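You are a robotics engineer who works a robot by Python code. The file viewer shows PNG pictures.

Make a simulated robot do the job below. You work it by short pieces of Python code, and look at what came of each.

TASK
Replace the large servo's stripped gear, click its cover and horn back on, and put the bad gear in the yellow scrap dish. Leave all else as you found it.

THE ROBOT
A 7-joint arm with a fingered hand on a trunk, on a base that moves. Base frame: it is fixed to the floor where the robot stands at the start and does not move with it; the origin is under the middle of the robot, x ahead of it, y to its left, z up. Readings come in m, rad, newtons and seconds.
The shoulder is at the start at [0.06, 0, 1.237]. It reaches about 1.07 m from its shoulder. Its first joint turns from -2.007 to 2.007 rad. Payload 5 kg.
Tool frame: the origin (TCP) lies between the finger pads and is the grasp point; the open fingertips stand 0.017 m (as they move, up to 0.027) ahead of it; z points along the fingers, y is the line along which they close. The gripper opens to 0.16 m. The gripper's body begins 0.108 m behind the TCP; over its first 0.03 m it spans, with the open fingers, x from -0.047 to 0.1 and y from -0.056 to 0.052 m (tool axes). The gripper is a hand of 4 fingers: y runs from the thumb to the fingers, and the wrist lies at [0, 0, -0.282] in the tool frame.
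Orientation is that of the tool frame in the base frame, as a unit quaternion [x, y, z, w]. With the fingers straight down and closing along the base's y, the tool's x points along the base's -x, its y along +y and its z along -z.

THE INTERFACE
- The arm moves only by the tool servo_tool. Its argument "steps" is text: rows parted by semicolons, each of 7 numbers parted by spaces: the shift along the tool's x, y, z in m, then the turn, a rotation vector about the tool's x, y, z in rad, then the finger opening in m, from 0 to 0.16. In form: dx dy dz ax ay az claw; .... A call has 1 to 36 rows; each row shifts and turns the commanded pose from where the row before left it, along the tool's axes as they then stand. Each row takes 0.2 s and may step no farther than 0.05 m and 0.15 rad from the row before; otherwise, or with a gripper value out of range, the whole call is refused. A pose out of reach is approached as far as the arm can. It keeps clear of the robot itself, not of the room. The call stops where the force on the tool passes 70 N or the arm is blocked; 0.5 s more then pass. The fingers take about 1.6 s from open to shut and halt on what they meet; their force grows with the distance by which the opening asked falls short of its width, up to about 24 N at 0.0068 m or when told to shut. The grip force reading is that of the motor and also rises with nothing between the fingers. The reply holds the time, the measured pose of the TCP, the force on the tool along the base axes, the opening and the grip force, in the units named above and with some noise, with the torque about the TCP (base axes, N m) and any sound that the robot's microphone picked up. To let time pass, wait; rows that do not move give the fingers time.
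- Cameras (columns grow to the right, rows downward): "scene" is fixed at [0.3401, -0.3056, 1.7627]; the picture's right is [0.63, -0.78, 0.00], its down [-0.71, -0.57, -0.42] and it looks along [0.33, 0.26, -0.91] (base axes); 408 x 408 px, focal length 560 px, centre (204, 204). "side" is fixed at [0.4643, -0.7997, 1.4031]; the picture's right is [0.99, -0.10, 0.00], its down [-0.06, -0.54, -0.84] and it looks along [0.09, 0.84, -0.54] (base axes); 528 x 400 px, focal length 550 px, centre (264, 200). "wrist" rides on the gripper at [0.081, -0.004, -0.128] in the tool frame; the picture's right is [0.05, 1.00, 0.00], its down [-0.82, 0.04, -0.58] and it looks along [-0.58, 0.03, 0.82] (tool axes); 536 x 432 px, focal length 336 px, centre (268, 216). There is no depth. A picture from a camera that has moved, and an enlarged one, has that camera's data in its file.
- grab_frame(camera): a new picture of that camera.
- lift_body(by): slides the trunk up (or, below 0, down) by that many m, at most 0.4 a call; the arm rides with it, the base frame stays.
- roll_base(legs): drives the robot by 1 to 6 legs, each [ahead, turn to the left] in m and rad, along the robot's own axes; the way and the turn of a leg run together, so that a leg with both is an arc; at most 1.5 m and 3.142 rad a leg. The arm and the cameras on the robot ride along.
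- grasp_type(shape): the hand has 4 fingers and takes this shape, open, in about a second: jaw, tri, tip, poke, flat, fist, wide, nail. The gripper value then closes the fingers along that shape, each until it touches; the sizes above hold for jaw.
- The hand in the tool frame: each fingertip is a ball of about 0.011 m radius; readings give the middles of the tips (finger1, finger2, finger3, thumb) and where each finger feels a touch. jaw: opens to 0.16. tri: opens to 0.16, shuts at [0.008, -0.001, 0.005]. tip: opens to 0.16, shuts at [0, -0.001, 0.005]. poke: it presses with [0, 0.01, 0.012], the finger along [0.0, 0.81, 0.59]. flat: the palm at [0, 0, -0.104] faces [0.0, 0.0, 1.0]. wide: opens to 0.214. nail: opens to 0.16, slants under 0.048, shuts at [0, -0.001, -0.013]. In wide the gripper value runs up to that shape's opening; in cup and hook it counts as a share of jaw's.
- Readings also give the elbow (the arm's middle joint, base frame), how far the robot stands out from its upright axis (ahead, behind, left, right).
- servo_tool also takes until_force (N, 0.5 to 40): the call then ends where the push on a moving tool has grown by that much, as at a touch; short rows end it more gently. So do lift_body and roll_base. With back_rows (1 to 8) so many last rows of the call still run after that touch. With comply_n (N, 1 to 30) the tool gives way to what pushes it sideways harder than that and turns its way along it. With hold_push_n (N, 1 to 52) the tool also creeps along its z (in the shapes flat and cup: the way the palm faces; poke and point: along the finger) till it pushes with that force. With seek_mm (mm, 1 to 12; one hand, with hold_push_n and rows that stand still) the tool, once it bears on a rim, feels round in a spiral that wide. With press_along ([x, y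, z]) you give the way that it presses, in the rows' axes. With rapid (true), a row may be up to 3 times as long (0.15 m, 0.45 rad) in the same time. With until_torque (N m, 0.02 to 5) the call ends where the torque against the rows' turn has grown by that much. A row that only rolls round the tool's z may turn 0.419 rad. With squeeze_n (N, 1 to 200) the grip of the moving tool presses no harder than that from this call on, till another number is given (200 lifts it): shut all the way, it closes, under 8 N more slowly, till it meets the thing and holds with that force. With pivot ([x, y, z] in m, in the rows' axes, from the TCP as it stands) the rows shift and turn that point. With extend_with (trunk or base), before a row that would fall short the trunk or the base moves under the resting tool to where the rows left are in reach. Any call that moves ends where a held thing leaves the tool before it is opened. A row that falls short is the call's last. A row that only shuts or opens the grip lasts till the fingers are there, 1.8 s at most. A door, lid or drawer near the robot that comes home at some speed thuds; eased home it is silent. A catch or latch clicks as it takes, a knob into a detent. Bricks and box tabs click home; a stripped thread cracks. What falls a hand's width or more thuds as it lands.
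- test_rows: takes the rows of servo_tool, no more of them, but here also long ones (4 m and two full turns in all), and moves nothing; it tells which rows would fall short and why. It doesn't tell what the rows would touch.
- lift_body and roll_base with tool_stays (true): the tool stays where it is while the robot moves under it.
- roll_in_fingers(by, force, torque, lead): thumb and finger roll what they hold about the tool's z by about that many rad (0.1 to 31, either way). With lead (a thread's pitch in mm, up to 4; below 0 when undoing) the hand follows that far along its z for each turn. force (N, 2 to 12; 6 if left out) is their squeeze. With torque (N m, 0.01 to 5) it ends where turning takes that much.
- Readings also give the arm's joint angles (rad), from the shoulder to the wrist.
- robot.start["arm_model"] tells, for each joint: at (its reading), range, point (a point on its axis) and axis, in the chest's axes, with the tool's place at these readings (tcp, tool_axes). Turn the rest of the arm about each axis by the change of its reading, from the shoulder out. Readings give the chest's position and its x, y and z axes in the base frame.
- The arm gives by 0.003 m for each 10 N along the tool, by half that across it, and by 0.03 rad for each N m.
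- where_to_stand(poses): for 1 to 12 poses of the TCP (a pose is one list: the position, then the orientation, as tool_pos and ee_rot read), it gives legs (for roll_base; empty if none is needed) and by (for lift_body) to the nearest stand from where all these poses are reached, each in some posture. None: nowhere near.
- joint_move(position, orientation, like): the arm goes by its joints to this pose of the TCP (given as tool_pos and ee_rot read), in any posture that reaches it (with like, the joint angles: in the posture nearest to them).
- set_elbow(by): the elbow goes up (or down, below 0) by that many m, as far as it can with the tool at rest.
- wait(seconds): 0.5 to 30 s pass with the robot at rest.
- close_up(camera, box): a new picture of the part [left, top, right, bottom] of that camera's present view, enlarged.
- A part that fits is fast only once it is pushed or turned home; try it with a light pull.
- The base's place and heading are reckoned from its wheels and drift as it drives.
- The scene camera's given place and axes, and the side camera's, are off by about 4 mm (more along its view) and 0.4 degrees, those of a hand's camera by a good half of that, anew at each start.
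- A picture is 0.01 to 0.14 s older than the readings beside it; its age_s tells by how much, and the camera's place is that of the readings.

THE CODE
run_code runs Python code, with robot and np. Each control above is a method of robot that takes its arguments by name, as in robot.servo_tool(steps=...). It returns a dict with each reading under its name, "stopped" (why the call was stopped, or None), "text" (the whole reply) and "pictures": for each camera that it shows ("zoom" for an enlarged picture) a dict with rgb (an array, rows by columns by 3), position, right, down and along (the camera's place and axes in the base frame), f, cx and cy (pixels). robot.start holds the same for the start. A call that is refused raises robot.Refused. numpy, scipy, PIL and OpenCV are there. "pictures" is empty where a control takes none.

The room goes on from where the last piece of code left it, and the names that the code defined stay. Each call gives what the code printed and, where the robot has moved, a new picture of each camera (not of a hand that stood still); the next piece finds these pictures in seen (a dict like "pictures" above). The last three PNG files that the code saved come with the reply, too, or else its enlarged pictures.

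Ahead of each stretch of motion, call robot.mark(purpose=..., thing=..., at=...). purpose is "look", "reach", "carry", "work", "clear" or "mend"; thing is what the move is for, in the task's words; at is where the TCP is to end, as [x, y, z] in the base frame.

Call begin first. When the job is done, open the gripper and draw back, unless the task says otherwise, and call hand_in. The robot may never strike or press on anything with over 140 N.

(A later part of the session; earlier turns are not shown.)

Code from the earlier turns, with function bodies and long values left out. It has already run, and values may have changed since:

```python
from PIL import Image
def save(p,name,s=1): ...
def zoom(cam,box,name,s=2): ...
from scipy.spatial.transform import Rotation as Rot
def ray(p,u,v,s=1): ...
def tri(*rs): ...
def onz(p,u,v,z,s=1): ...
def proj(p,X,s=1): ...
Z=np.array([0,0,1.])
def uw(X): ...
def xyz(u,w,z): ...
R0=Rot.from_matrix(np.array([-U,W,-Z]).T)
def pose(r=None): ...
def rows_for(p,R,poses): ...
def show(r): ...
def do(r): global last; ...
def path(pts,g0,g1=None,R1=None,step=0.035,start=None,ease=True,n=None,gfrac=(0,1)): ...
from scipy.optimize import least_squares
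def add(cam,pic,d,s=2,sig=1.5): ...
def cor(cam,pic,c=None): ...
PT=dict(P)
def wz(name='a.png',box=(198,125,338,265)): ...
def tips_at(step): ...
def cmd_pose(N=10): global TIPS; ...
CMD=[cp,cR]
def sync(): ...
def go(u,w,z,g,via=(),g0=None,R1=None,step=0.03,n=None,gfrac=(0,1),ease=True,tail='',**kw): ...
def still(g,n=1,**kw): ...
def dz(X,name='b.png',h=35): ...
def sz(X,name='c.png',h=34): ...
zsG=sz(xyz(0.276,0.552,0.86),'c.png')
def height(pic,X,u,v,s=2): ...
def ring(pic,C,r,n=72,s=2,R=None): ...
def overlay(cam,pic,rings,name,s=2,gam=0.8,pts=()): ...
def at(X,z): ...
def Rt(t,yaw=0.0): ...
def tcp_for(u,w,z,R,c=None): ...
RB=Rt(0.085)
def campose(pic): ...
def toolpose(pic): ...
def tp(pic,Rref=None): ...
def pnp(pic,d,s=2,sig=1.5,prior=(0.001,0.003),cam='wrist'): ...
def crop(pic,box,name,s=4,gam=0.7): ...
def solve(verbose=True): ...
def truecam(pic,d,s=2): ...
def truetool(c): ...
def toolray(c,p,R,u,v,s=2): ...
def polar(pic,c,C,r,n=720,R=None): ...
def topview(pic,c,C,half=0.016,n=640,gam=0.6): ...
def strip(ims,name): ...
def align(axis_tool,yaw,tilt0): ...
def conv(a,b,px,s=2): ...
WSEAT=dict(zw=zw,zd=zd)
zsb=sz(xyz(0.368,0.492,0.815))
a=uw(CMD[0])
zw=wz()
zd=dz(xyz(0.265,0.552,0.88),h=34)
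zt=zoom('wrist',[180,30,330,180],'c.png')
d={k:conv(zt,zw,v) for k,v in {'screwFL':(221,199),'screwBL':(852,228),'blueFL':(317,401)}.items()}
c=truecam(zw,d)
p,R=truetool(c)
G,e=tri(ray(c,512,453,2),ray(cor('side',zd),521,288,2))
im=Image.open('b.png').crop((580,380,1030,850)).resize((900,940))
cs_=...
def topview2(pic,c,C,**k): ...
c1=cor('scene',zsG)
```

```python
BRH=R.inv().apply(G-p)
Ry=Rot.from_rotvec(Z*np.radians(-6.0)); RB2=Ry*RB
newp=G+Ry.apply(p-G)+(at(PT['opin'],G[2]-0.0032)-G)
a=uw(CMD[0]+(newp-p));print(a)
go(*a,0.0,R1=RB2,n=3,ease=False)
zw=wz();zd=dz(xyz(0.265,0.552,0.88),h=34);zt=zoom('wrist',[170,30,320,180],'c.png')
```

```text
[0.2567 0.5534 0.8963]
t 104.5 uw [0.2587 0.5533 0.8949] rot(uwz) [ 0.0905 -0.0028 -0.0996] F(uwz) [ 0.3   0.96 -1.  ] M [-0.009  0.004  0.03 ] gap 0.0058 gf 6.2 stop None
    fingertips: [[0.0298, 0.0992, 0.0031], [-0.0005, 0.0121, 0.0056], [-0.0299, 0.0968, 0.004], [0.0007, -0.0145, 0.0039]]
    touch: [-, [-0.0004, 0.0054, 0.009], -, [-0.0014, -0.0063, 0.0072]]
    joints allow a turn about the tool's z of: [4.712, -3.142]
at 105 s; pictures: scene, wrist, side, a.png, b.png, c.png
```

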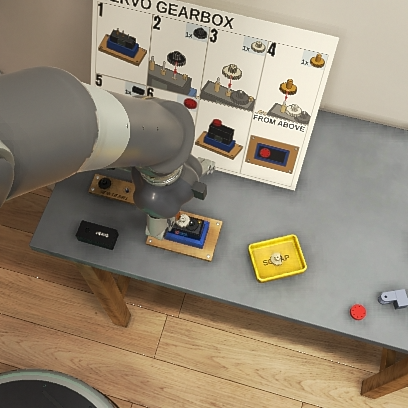

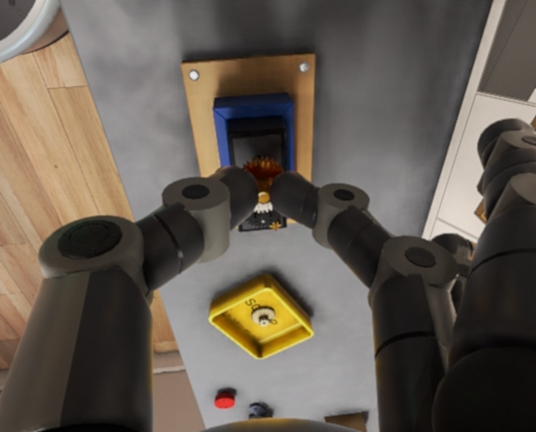

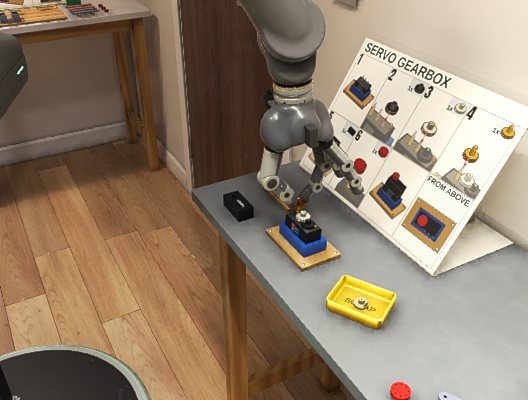

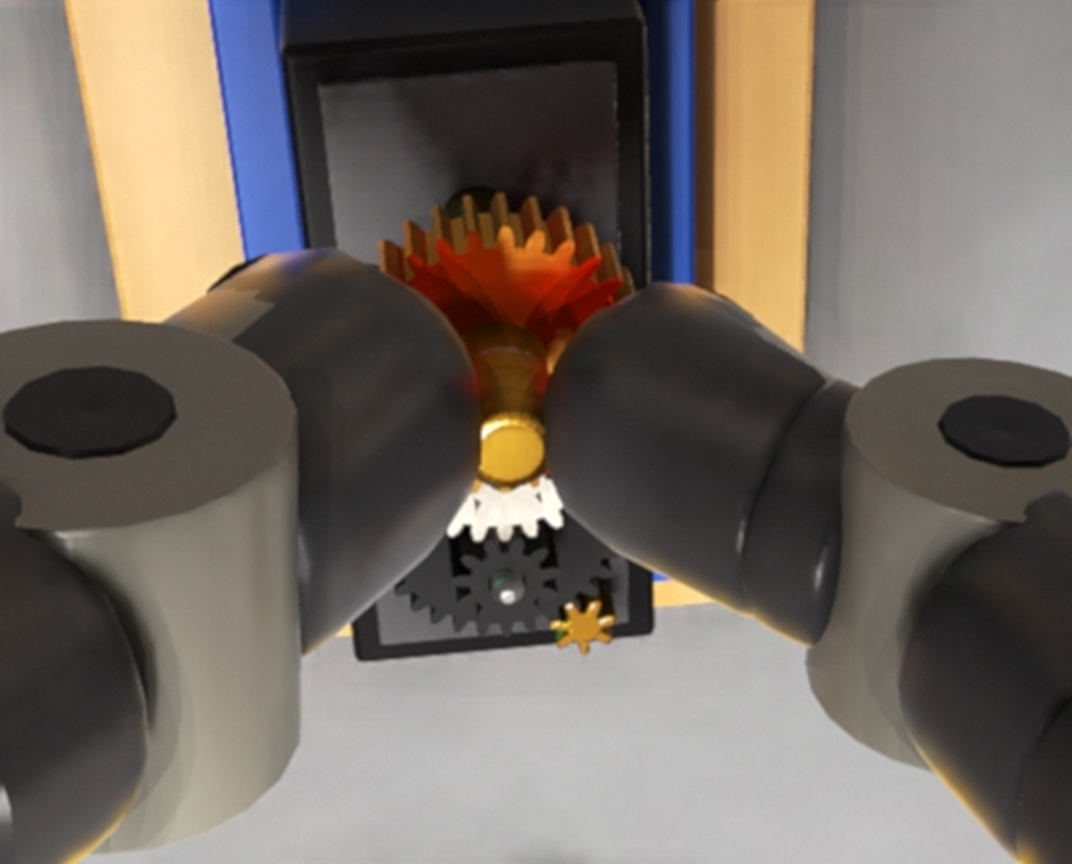

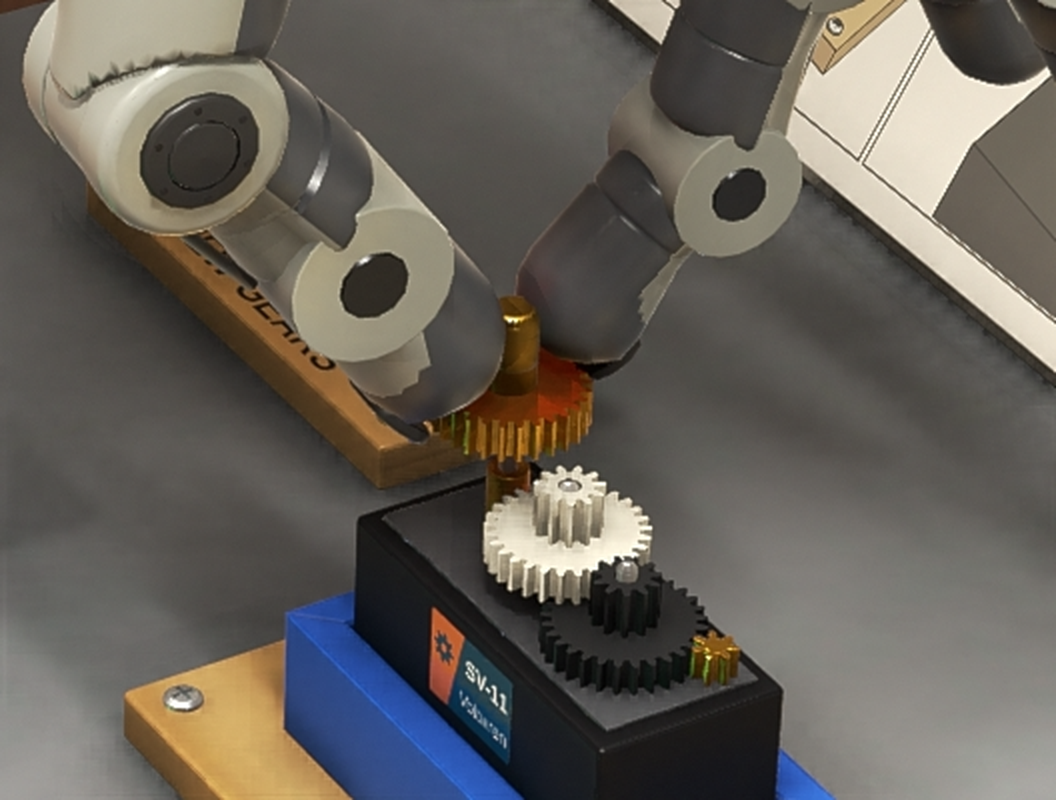

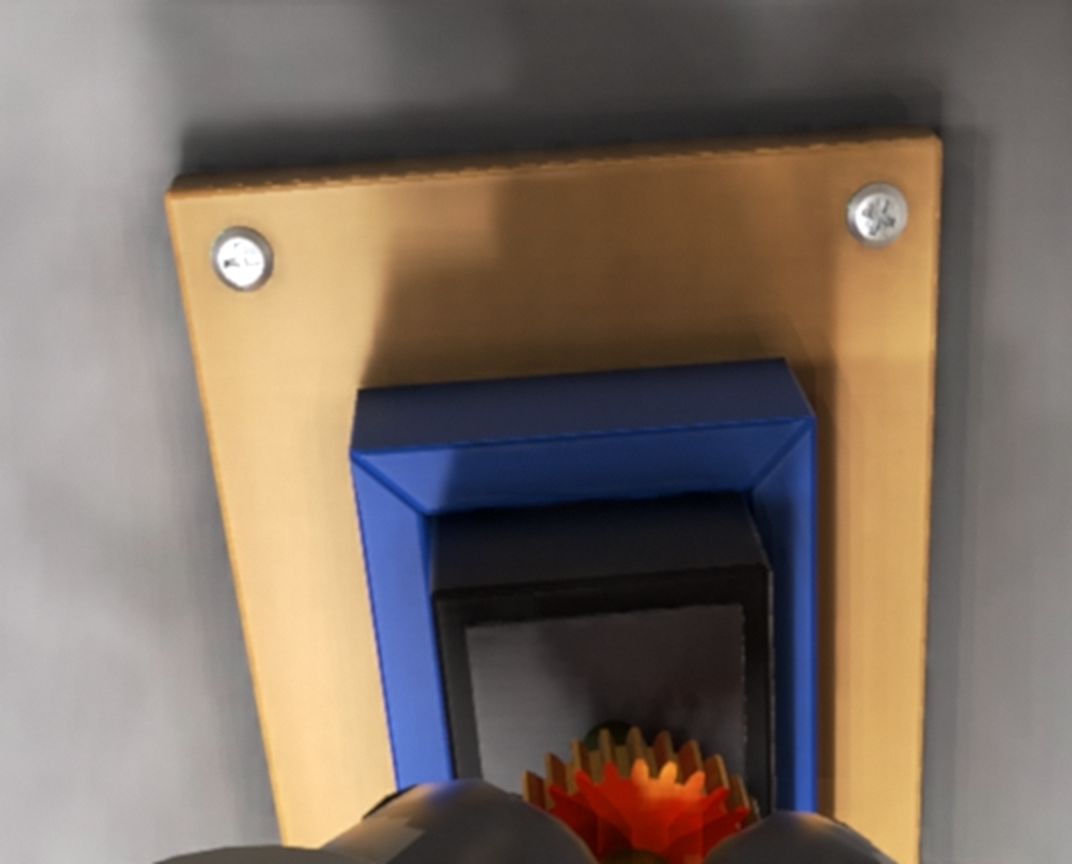

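```python
d={k:conv(zt,zw,v) for k,v in {'screwFL':(242,259),'screwBL':(877,214),'blueFL':(350,454)}.items()};d.update({'deckFL':(319,85),'bpin':(507,595),'motor':(584,626),'deckFR':(381,644),'blueBR':(655,581)})
del d['blueBR']
c=truecam(zw,d);p,R=truetool(c)
G,e=tri(ray(c,512,453,2),ray(cor('side',zd),515,305,2));print(uw(G),e,'in tool',R.inv().apply(G-p),'pin',uw(PT['opin']))
print('by tool',uw(p+R.apply(BRH)))
```

```text
pnp [-0.0002  0.0009 -0.0002 -0.0017 -0.0001  0.0005] 2.0
true tool [0.2578 0.5526 0.8953] rot [ 0.0906 -0.0036 -0.102 ] | cmd [0.2567 0.5534 0.8963] [ 0.0849 -0.0045 -0.1047]
[0.2585 0.5525 0.8927] [7.483753627274607e-05, 7.483753627274845e-05] in tool [-0.0007 -0.0003  0.0026] pin [0.2587 0.5524 0.8726]
by tool [0.2582 0.5524 0.8932]
at 105 s; pictures: none, as the robot has not moved
```

```python
a=uw(CMD[0])+np.array([0.0003,0,-0.0103])
go(*a,0.0,R1=RB2,n=7,ease=False,until_force=2.5)
zw=wz();zd=dz(xyz(0.265,0.552,0.88),h=34)
```

```text
t 106.7 uw [0.2575 0.5531 0.886 ] rot(uwz) [ 0.0905 -0.0028 -0.0996] F(uwz) [0.43 0.25 1.2 ] M [-0.005  0.013  0.03 ] gap 0.006 gf 6.0 stop stopped in row 7: the force on the tool changed by as much as was asked; the commanded pose now lies on the row's line, as far along as the tool got
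    fingertips: [[0.0298, 0.0992, 0.0031], [-0.0005, 0.0121, 0.0056], [-0.0303, 0.0936, 0.0037], [0.0007, -0.0145, 0.0039]]
    touch: [-, [-0.0008, 0.0053, 0.0109], -, [-0.001, -0.0064, 0.0072]]
    joints allow a turn about the tool's z of: [4.712, -3.142]
    stopped in row 7: the force on the tool changed by as much as was asked; the commanded pose now lies on the row's line, as far along as the tool got
cmd [0.257  0.5532 0.8869] [ 0.0852 -0.0025 -0.1035] 0.26
at 107 s; pictures: scene, wrist, side, a.png, b.png
```

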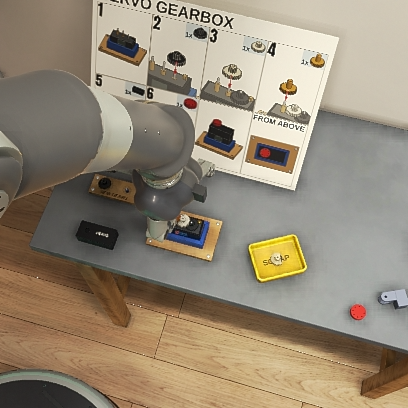

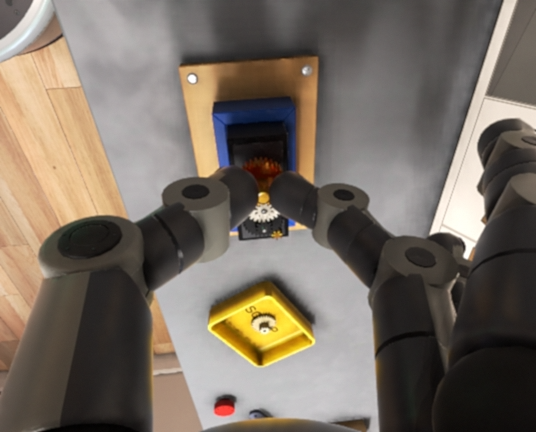

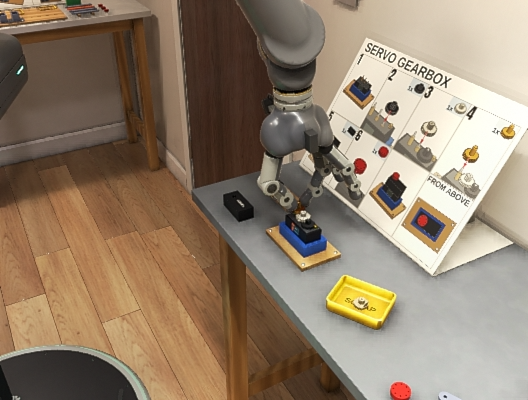

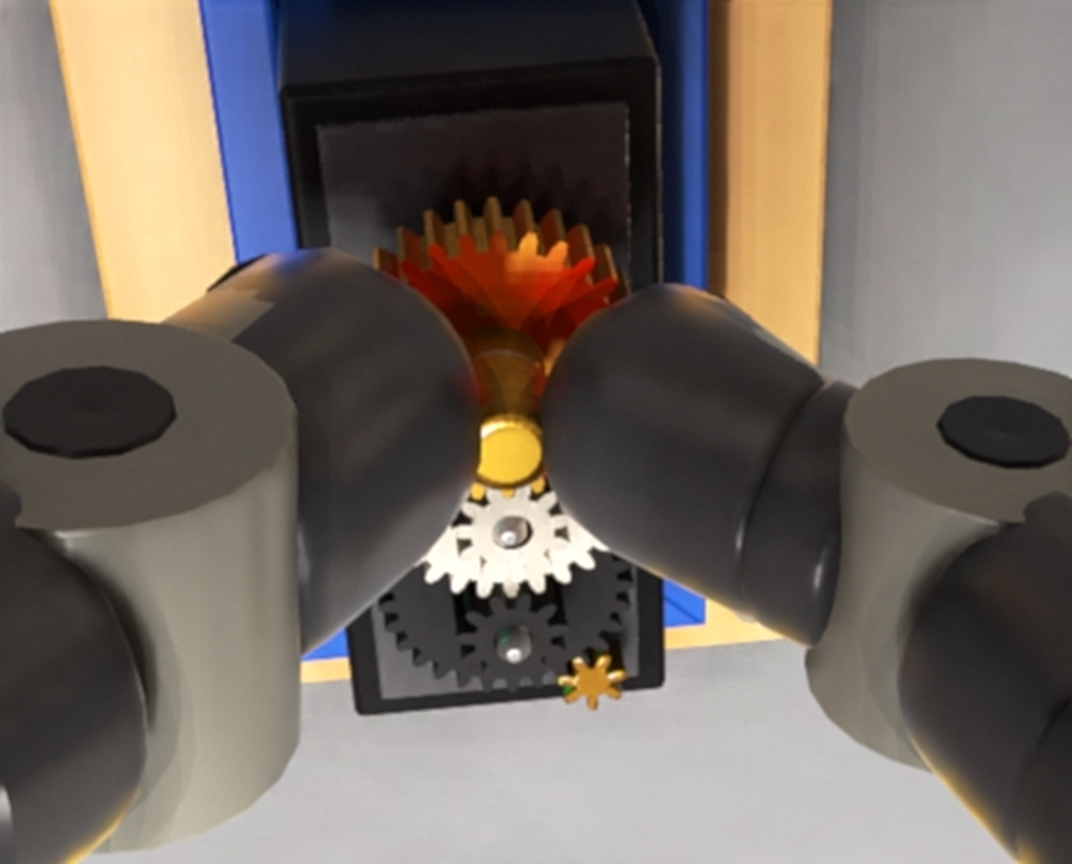

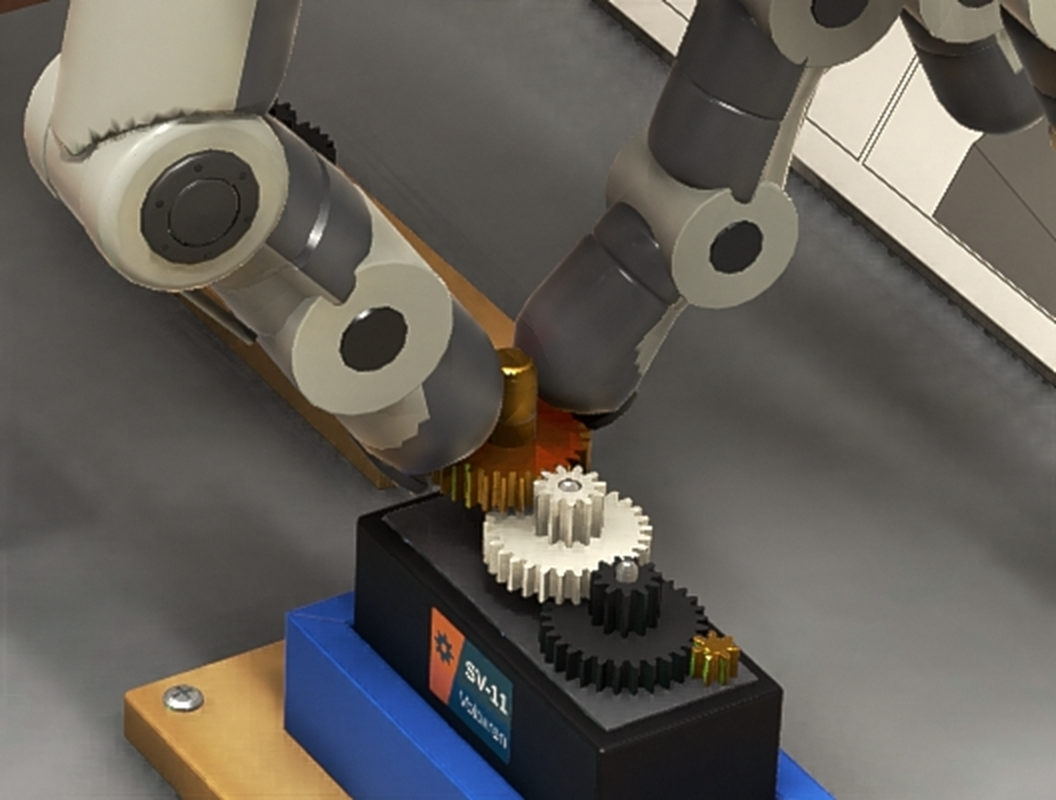

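```python
a=uw(CMD[0])
robot.mark(purpose='clear',thing='brass output gear',at=list(xyz(0.19,0.53,0.92)))
do(robot.servo_tool(steps='0 0 0 0 0 0 0.008; 0 0 0 0 0 0 0.013; 0 0 0 0 0 0 0.02'))
go(0.185,0.528,0.918,0.06,g0=0.02,via=[(a[0],a[1],0.93)],R1=R0,gfrac=(0.2,1),n=6)
robot.mark(purpose='reach',thing='cover',at=list(xyz(0.125,0.506,0.8225)))
do(robot.grasp_type(shape='jaw'))
go(0.1254,0.506,0.868,0.05,g0=0.16,via=[(0.13,0.508,0.90)],gfrac=(0,0.3),n=7)
zsG2=sz(xyz(0.276,0.552,0.86),'c.png');zdG2=dz(xyz(0.276,0.552,0.865),h=34)
zw=wz(box=(178,65,358,245))
```

```text
t 108.2 uw [0.2574 0.5531 0.8858] rot(uwz) [ 0.0905 -0.0028 -0.0996] F(uwz) [-0.13  0.71  0.3 ] M [0.004 0.009 0.   ] gap 0.0205 gf 0.1 stop None
    mean force: [0.17, -0.09, 0.39]
    fingertips: [[0.03, 0.1225, -0.0133], [0.0002, 0.0202, 0.0058], [-0.0296, 0.1246, -0.0146], [0.0003, -0.0232, 0.0045]]
    joints allow a turn about the tool's z of: [4.712, -3.142]
t 109.9 uw [0.1869 0.5291 0.916 ] rot(uwz) [ 0.0028 -0.0006 -0.0052] F(uwz) [0.   0.76 0.  ] M [ 0.013  0.005 -0.01 ] gap 0.0591 gf 0.1 stop None
    fingertips: [[0.0299, 0.124, -0.0154], [0.0, 0.0401, 0.0054], [-0.0312, 0.1254, -0.0155], [0.0002, -0.0423, 0.0036]]
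    joints allow a turn about the tool's z of: [4.887, -3.142]
t 110.8 uw [0.1869 0.5291 0.9159] rot(uwz) [ 0.0033  0.0022 -0.0052] F(uwz) [ 0.55  0.52 -1.  ] M [-0.022 -0.001 -0.03 ] gap 0.1593 gf 0.2 stop None
    fingertips: [[0.0305, 0.0923, 0.0059], [0.0002, 0.088, 0.0068], [-0.0291, 0.0911, 0.0057], [-0.0004, -0.0892, 0.0052]]
t 112.7 uw [0.1251 0.5059 0.8659] rot(uwz) [0.0006 0.0028 0.0037] F(uwz) [1.29 0.21 0.5 ] M [-0.041  0.007  0.   ] gap 0.0577 gf 3.2 stop None
    fingertips: [[0.0296, 0.0366, 0.0062], [0.0002, 0.0358, 0.0078], [-0.0302, 0.0355, 0.0058], [-0.0002, -0.0452, 0.0038]]
    joints allow a turn about the tool's z of: [4.538, -3.491]
at 113 s; pictures: scene, wrist, side, c.png, b.png, a.png
```

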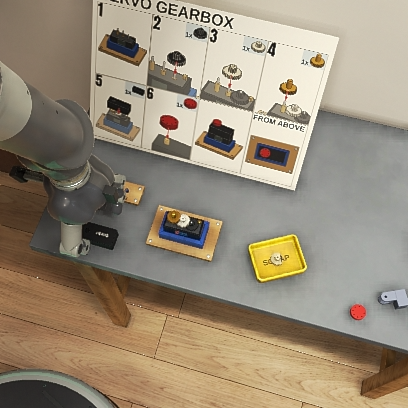

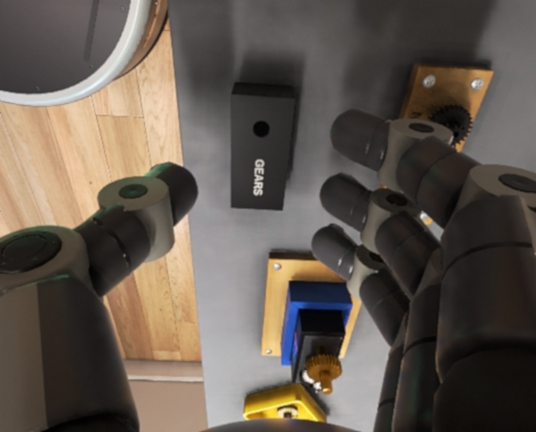

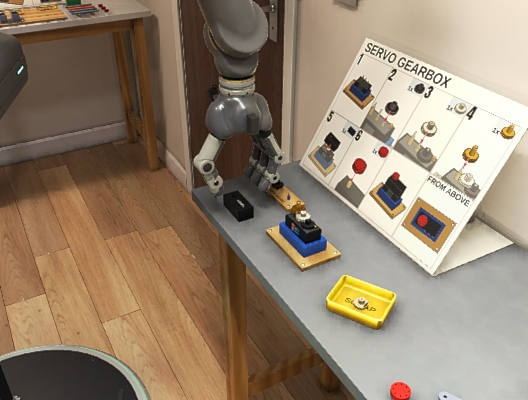

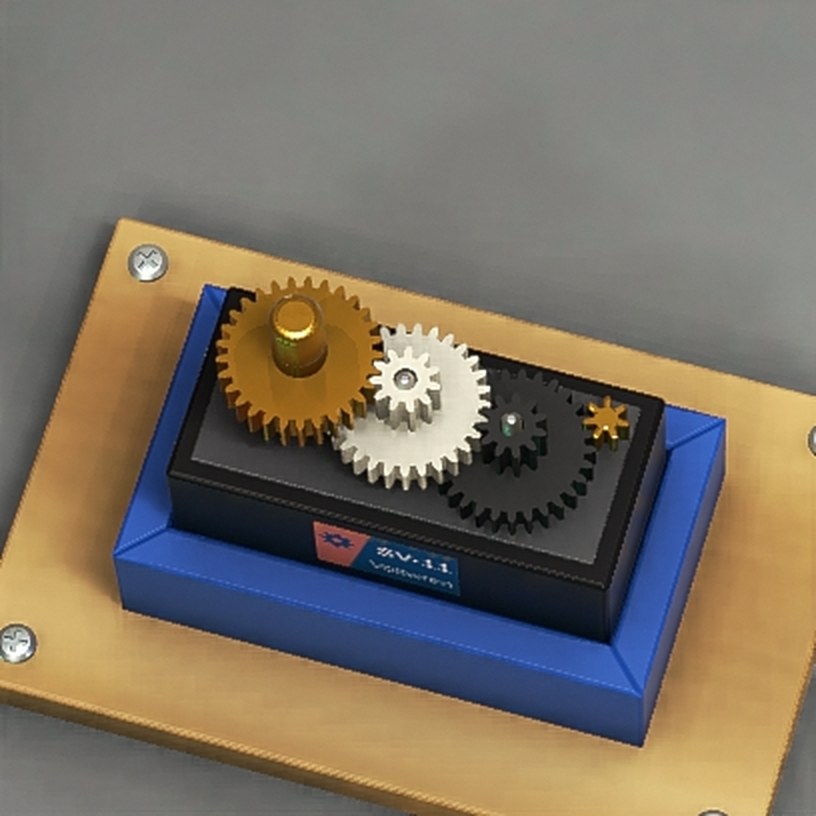

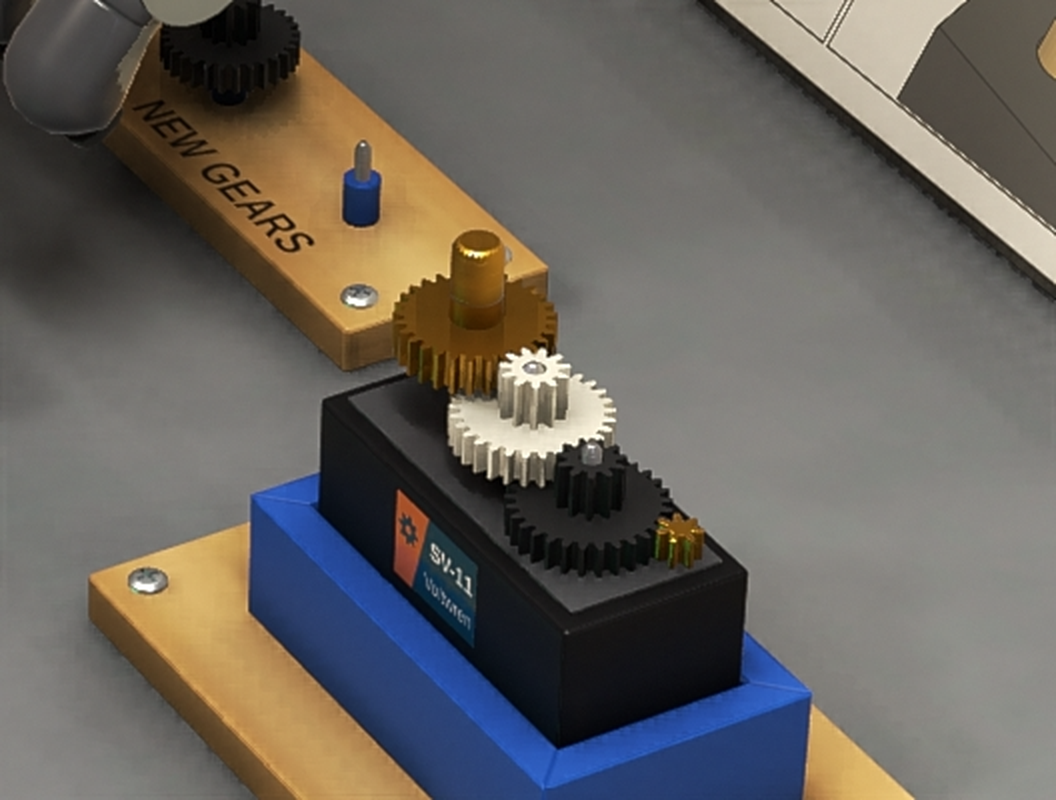

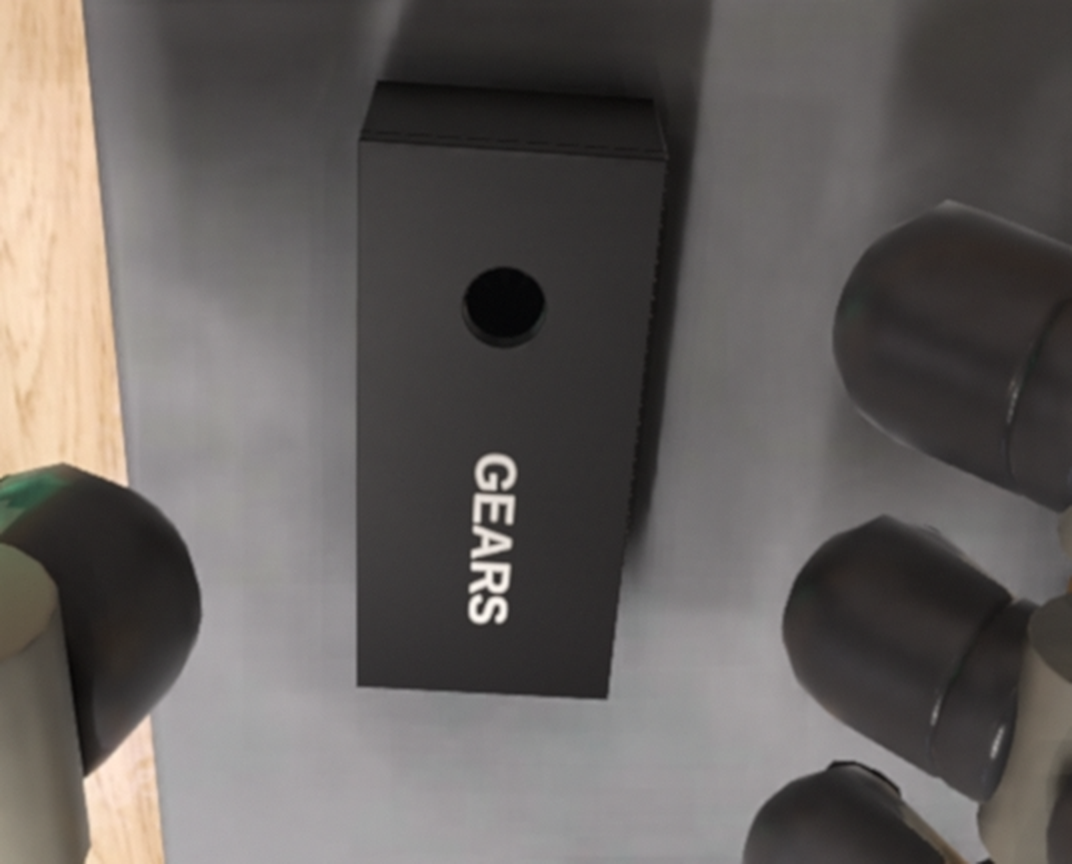

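```python
c=cor('wrist',zw)
cs=np.array([uw(onz(c,*q,0.8245,2)) for q in [(359,140),(668,159),(358,686),(607,698)]]);print(cs,cs.mean(0))
tp(zw)
go(0.1252,0.5062,0.8225,0.044,g0=0.05,n=4)
zw=wz('c.png',box=(178,105,358,285))
do(robot.servo_tool(steps='0 0 0 0 0 0 0.037; 0 0 0 0 0 0 0; 0 0 0 0 0 0 0; 0 0 0 0 0 0 0',squeeze_n=16))
zw=wz(box=(178,105,358,285));zd=dz(xyz(0.125,0.505,0.815),h=40)
```

```text
[[0.0904 0.4869 0.8245]
 [0.0906 0.519  0.8245]
 [0.1582 0.4864 0.8245]
 [0.1583 0.5181 0.8245]] [0.1244 0.5026 0.8245]
true tool [0.1247 0.5056 0.8667] rot [0.0022 0.001  0.0028] | cmd [0.1254 0.506  0.868 ] [0. 0. 0.]
t 114.0 uw [0.1254 0.5061 0.8224] rot(uwz) [0.0006 0.0028 0.0037] F(uwz) [-0.47 -1.1   0.7 ] M [0. 0. 0.] gap 0.0444 gf 0.0 stop None
    fingertips: [[0.0295, 0.0329, 0.0062], [-0.0006, 0.0327, 0.0069], [-0.03, 0.032, 0.0061], [-0.0006, -0.0348, 0.0035]]
    joints allow a turn about the tool's z of: [4.538, -3.491]
t 116.0 uw [0.1254 0.506  0.8226] rot(uwz) [0.0006 0.0028 0.0037] F(uwz) [-1.3   0.78  0.  ] M [0.02  0.046 0.01 ] gap 0.0276 gf 15.5 stop None
    mean force: [0.12, 0.03, 0.19]
    fingertips: [[0.0295, 0.0238, 0.0059], [-0.0003, 0.0241, 0.0067], [-0.03, 0.0243, 0.0067], [-0.0002, -0.0256, 0.0038]]
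    touch: [[0.0297, 0.016, 0.0067], [-0.0002, 0.0156, 0.0065], [-0.03, 0.0155, 0.0062], [-0.0003, -0.0152, 0.004]]
    joints allow a turn about the tool's z of: [4.538, -3.491]
at 116 s; pictures: scene, wrist, side, c.png, a.png, b.png
```

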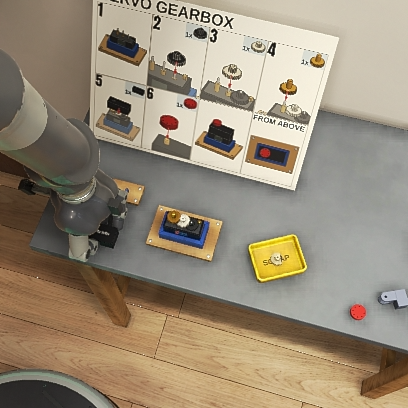

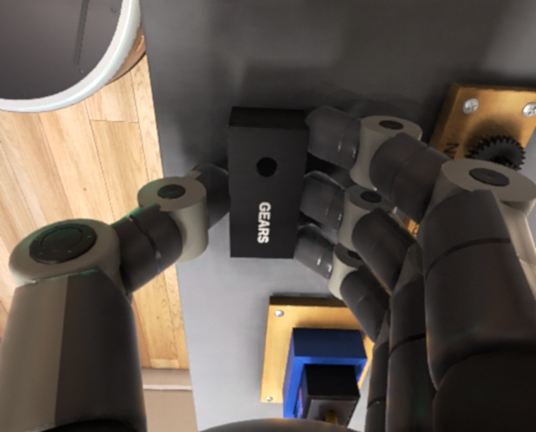

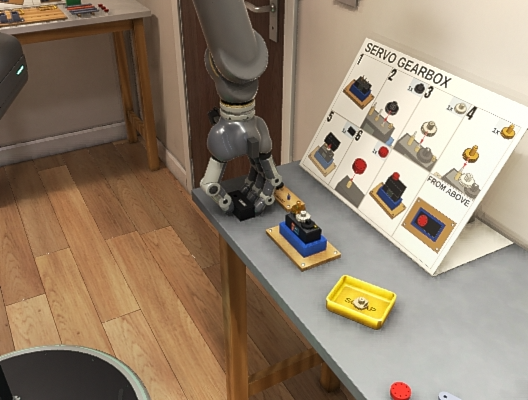

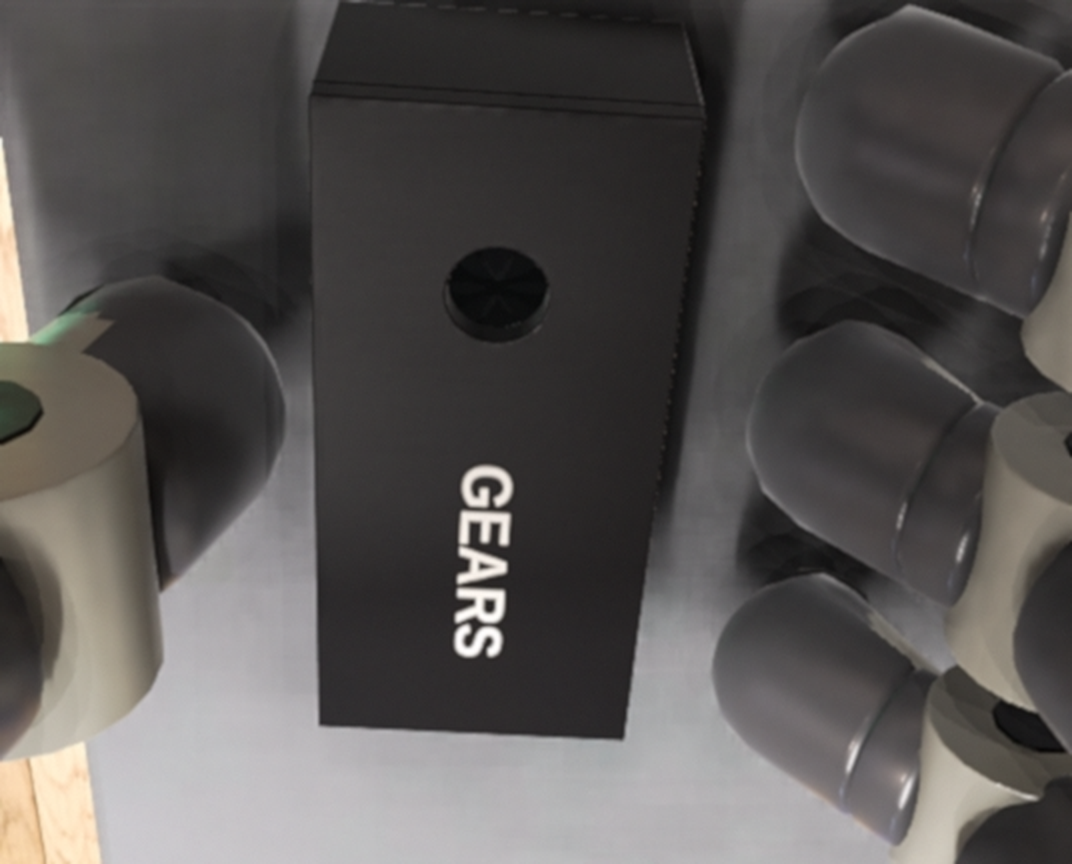

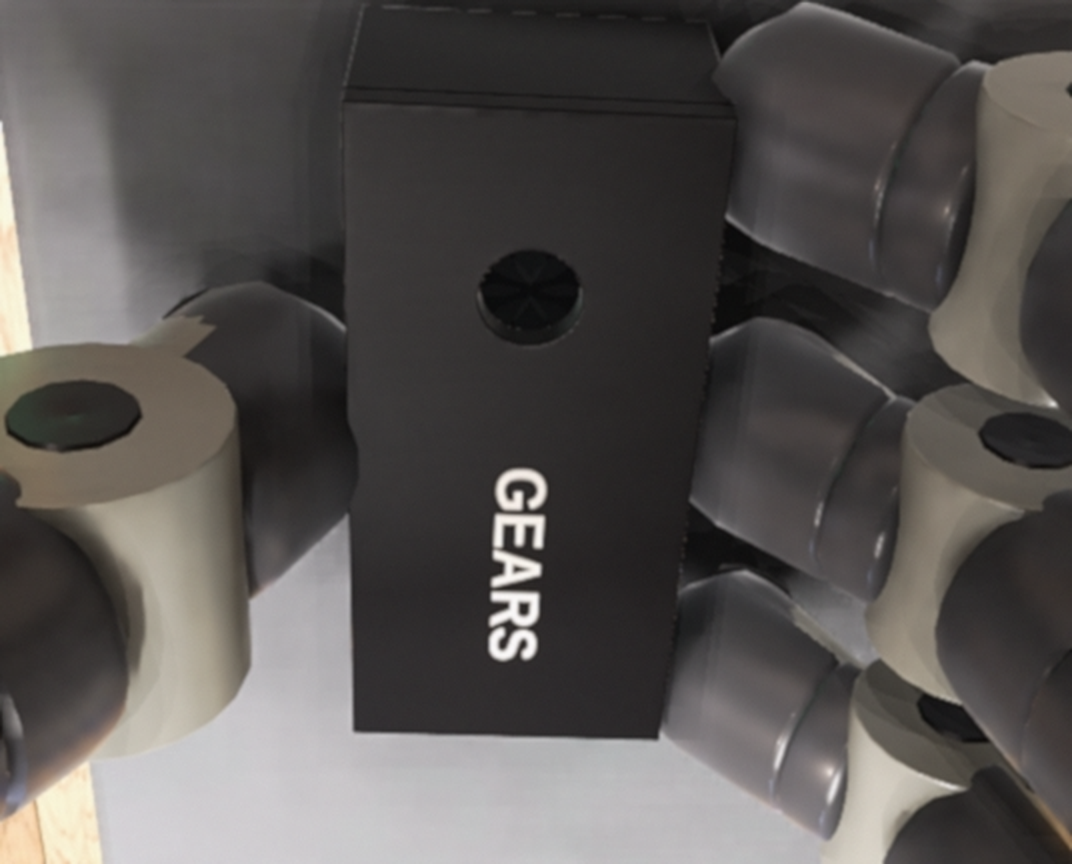

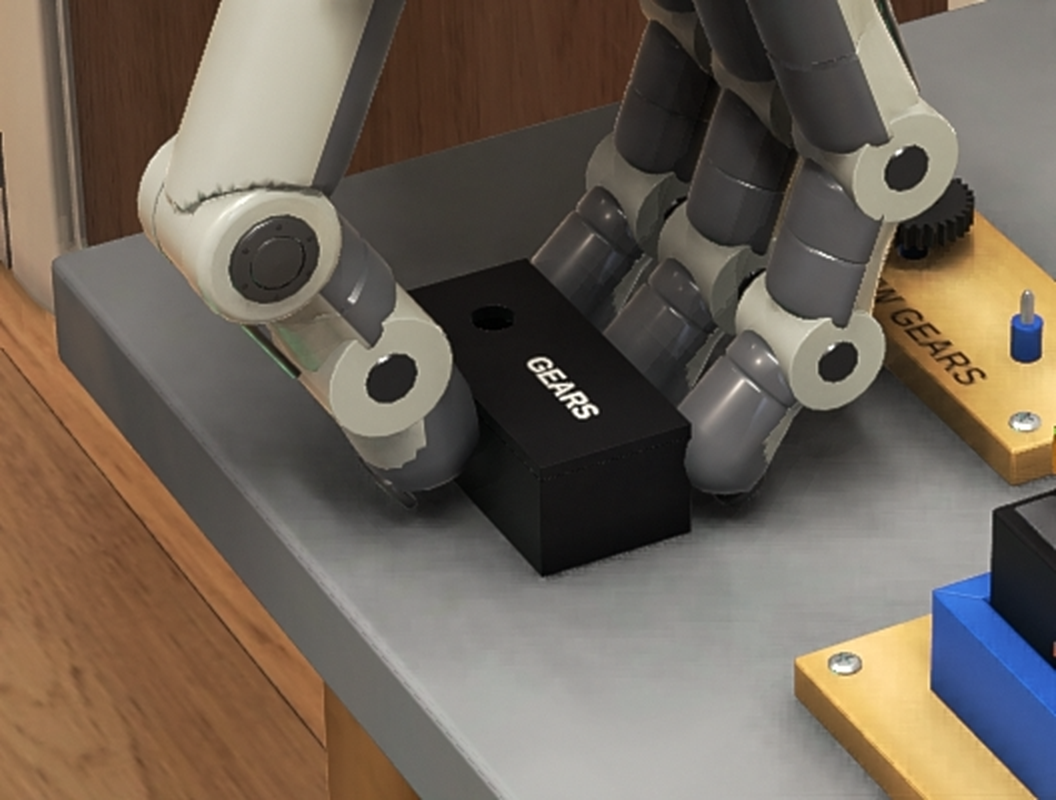

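```python
robot.mark(purpose='carry',thing='cover',at=list(xyz(0.277,0.5528,0.874)))
go(0.2768,0.5528,0.9115,0.0,via=[(0.1252,0.5062,0.89),(0.19,0.53,0.932),(0.2768,0.5528,0.932)],step=0.022)
zw=wz(box=(178,105,358,285));zd=dz(xyz(0.276,0.552,0.88),h=42);zt=zoom('wrist',[190,0,340,150],'c.png')
```

```text
t 118.9 uw [0.2781 0.5521 0.9117] rot(uwz) [0.0006 0.0028 0.0037] F(uwz) [-0.42 -0.47 -0.6 ] M [-0.003 -0.032 -0.02 ] gap 0.0276 gf 16.1 stop None
    fingertips: [[0.0295, 0.0238, 0.0059], [-0.0003, 0.0241, 0.0067], [-0.03, 0.0243, 0.0067], [-0.0002, -0.0256, 0.0038]]
    touch: [[0.0302, 0.0162, 0.0063], [-0.0001, 0.0157, 0.0055], [-0.0297, 0.0158, 0.0059], [-0.0004, -0.016, 0.0042]]
    joints allow a turn about the tool's z of: [4.887, -2.967]
at 119 s; pictures: scene, wrist, side, a.png, b.png, c.png
```

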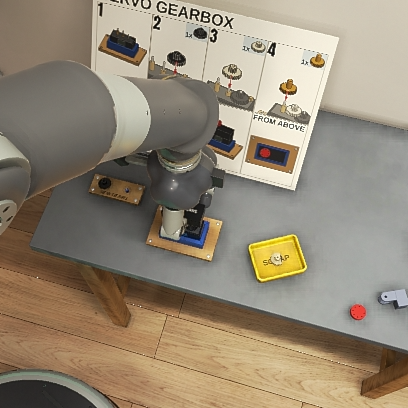

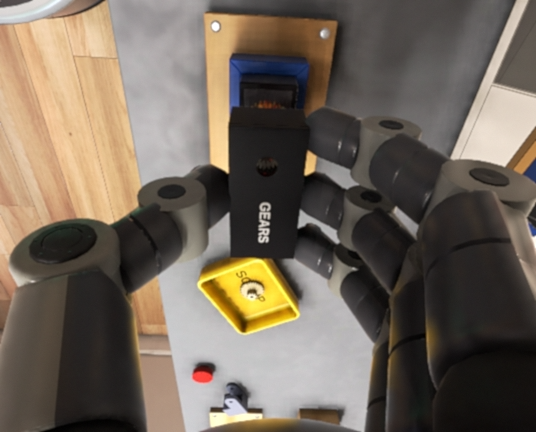

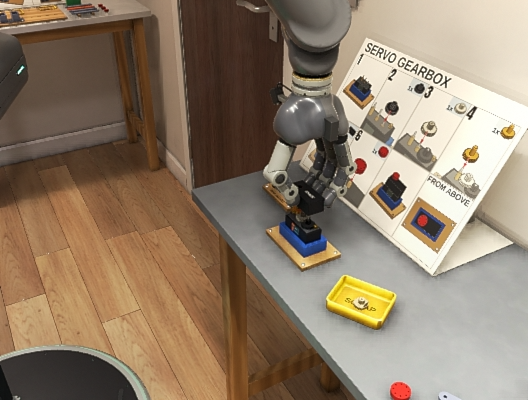

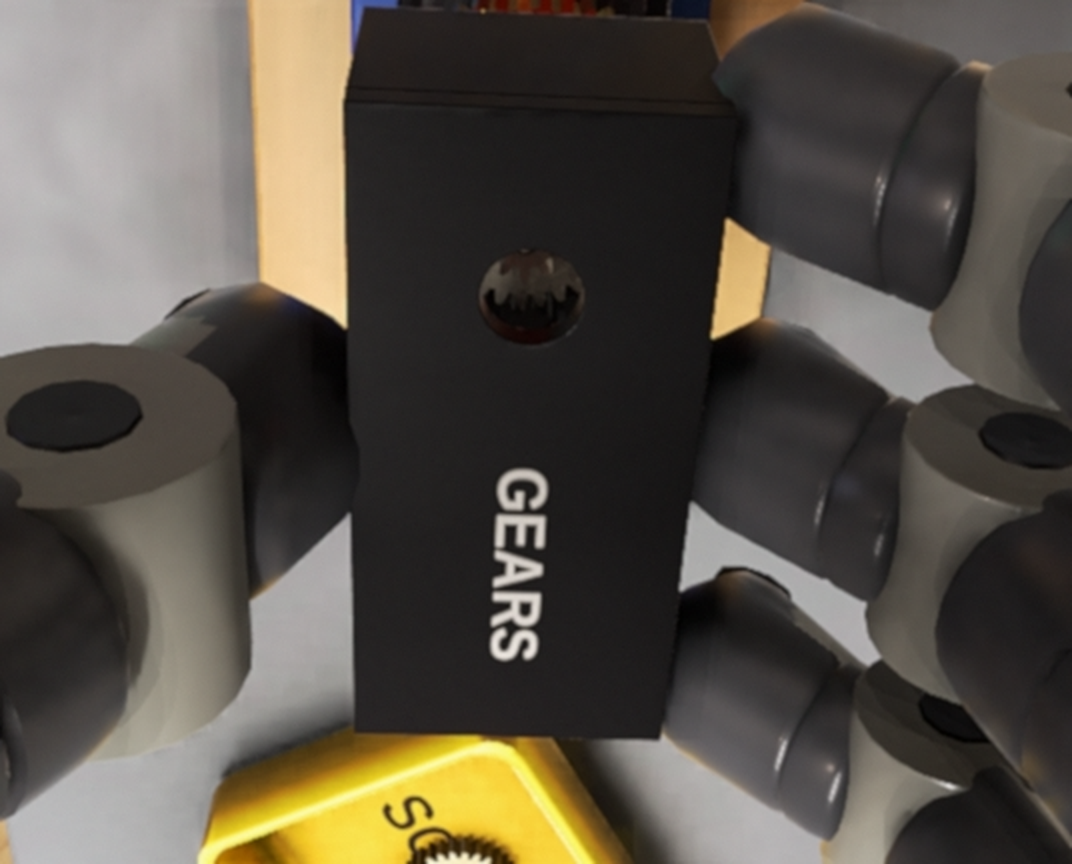

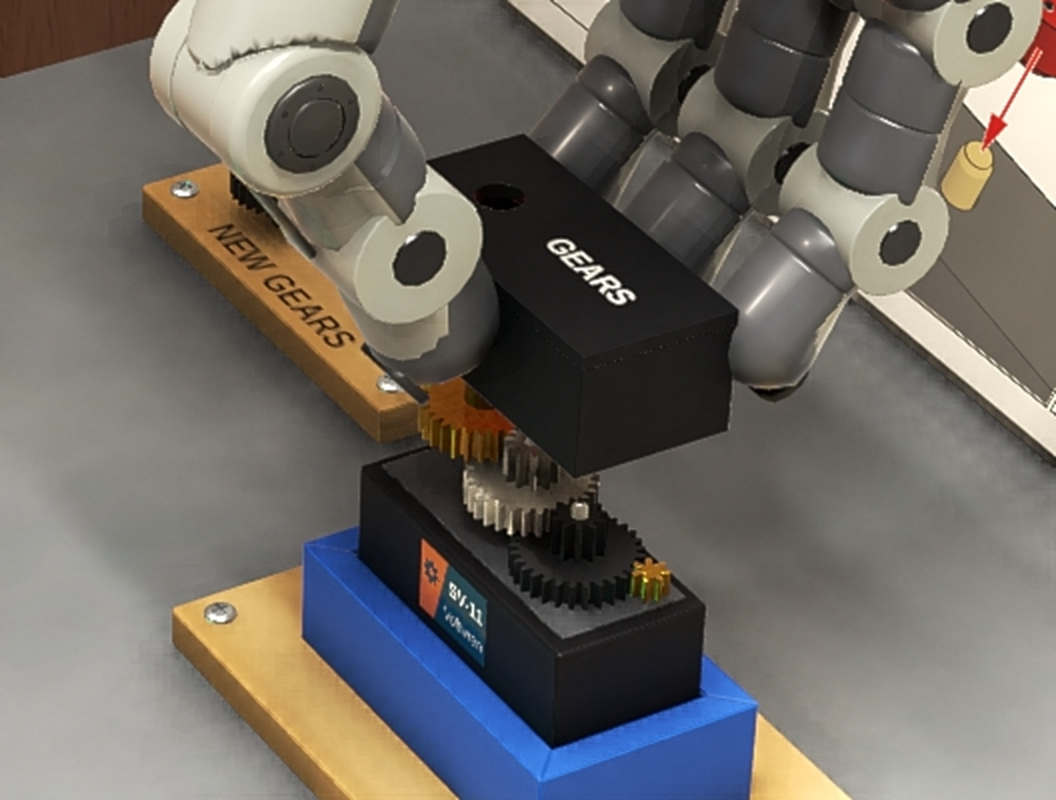

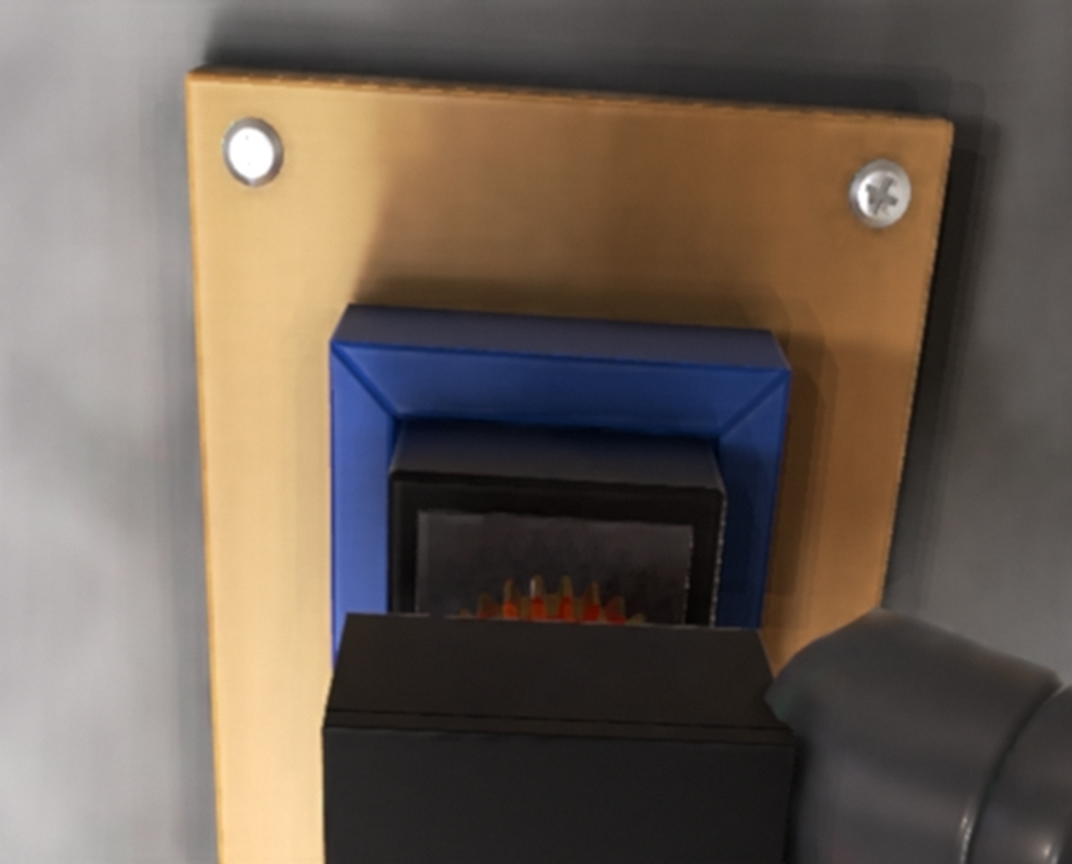

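```python
for k in ['covFL','covBL','covFR','covBR','covFLb','covFRb','shaft','caseFL','caseFR','caseBR']: print(k,uw(PT[k]))
CM={k:PT[k].copy() for k in ['covFL','covBL','covFR','covBR']}
zt_=np.mean([v[2] for v in CM.values()])
for k in list(CM): CM[k+'b']=at(CM[k],zt_-0.0247)
CM['hole']=at(PT['opin'],zt_)
CC=np.mean([CM[k] for k in CM if k!='hole'],0);print('centre',uw(CC))
def fitobj(model,C,obs):
    def f(x):
        Q=Rot.from_rotvec(x[3:])
        return np.concatenate([(proj(c,C+x[:3]+Q.apply(model[k]-C),2)-v) for c,d in obs for k,v in d.items()])
    r=least_squares(f,np.r_[0,0,0.02,0,0,0],x_scale=0.001)
    print('shift',uw(r.x[:3]),'rot',uw(r.x[3:]),'maxres',np.abs(r.fun).max().round(1));return r.x[:3],Rot.from_rotvec(r.x[3:])
d={k:conv(zt,zw,v) for k,v in {'screwFL':(253,152),'screwBL':(881,194),'blueFL':(330,342),'deckFL':(418,511)}.items()}
c=truecam(zw,d);p,R=truetool(c)
CW_={'covFL':(344,101),'covBL':(738,117),'covFR':(356,731),'covBR':(659,739),'covFLb':(365,9),'covBLb':(708,21),'hole':(532,297)}
ds={'covBL':(524,134),'covFR':(583,358),'covBR':(738,308),'covFRb':(577,477),'covBRb':(728,430),'hole':(501,196)}
fitobj(CM,CC,[(c,CW_)]);fitobj(CM,CC,[(cor('side',zd),ds)])
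sh,Q=fitobj(CM,CC,[(c,CW_),(cor('side',zd),ds)])
```

```text
covFL [0.2422 0.5365 0.8757]
covBL [0.242  0.5684 0.8757]
covFR [0.3096 0.5364 0.8757]
covBR [0.3097 0.5682 0.8757]
covFLb [0.2422 0.5365 0.8509]
covFRb [0.3091 0.5369 0.8507]
shaft [0.2588 0.5523 0.8835]
caseFL [0.2423 0.5371 0.8505]
caseFR [0.3094 0.5367 0.8513]
caseBR [0.3096 0.5675 0.851 ]
centre [0.2759 0.5524 0.8634]
pnp [ 0.0001 -0.0002  0.0009  0.0002  0.0003 -0.0023] 1.4
true tool [0.278  0.5528 0.9118] rot [0.     0.0018 0.0039] | cmd [0.2768 0.5528 0.9115] [0. 0. 0.]
shift [0.0013 0.0003 0.0385] rot [-0.0149 -0.0019  0.0091] maxres 1.9
shift [-0.002   0.0029  0.0356] rot [-0.0096 -0.0032  0.0052] maxres 1.6
shift [0.0013 0.0003 0.0383] rot [-0.0153 -0.0034  0.0086] maxres 1.8
at 119 s; pictures: none, as the robot has not moved
```

```python
def correct(C,sh,Q,p,dz_):
    """command change that brings the held thing from (C+sh,Q) to (C+dz,I)"""
    Qi=Q.inv(); newp=C+Z*dz_+Qi.apply(p-(C+sh))
    return uw(CMD[0]+(newp-p)),Qi*CMD[1]
a,RC=correct(CC,sh,Q,p,0.013);print(a,uw((RC*R0.inv()).as_rotvec()))
mid=(xyz(a[0],a[1],a[2]+0.02),RC)
s=path([mid[0]],0,R1=RC,n=2,start=tuple(CMD),ease=False)+'; '+path([xyz(*a)],0,R1=RC,n=4,start=mid,ease=False)
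r=do(robot.servo_tool(steps=s,until_force=3));CMD[:]=[xyz(*a),RC]
if r['stopped']: sync()
zw=wz(box=(178,105,358,285));zd=dz(xyz(0.276,0.552,0.865),h=42);zt=zoom('wrist',[180,0,350,170],'c.png')
```

```text
[0.2755 0.5523 0.8862] [ 0.0153  0.0034 -0.0086]
t 120.6 uw [0.2764 0.5513 0.8874] rot(uwz) [ 0.0128  0.006  -0.0124] F(uwz) [-0.41 -0.7   1.2 ] M [ 0.03  0.02 -0.01] gap 0.0276 gf 15.4 stop None
    fingertips: [[0.0295, 0.0238, 0.0059], [-0.0003, 0.0241, 0.0067], [-0.03, 0.0243, 0.0067], [-0.0002, -0.0256, 0.0038]]
    touch: [[0.0297, 0.0157, 0.0068], [0.0003, 0.016, 0.006], [-0.0297, 0.0165, 0.0065], [0.0004, -0.0158, 0.0043]]
    joints allow a turn about the tool's z of: [4.887, -2.967]
at 121 s; pictures: scene, wrist, side, a.png, b.png, c.png
```

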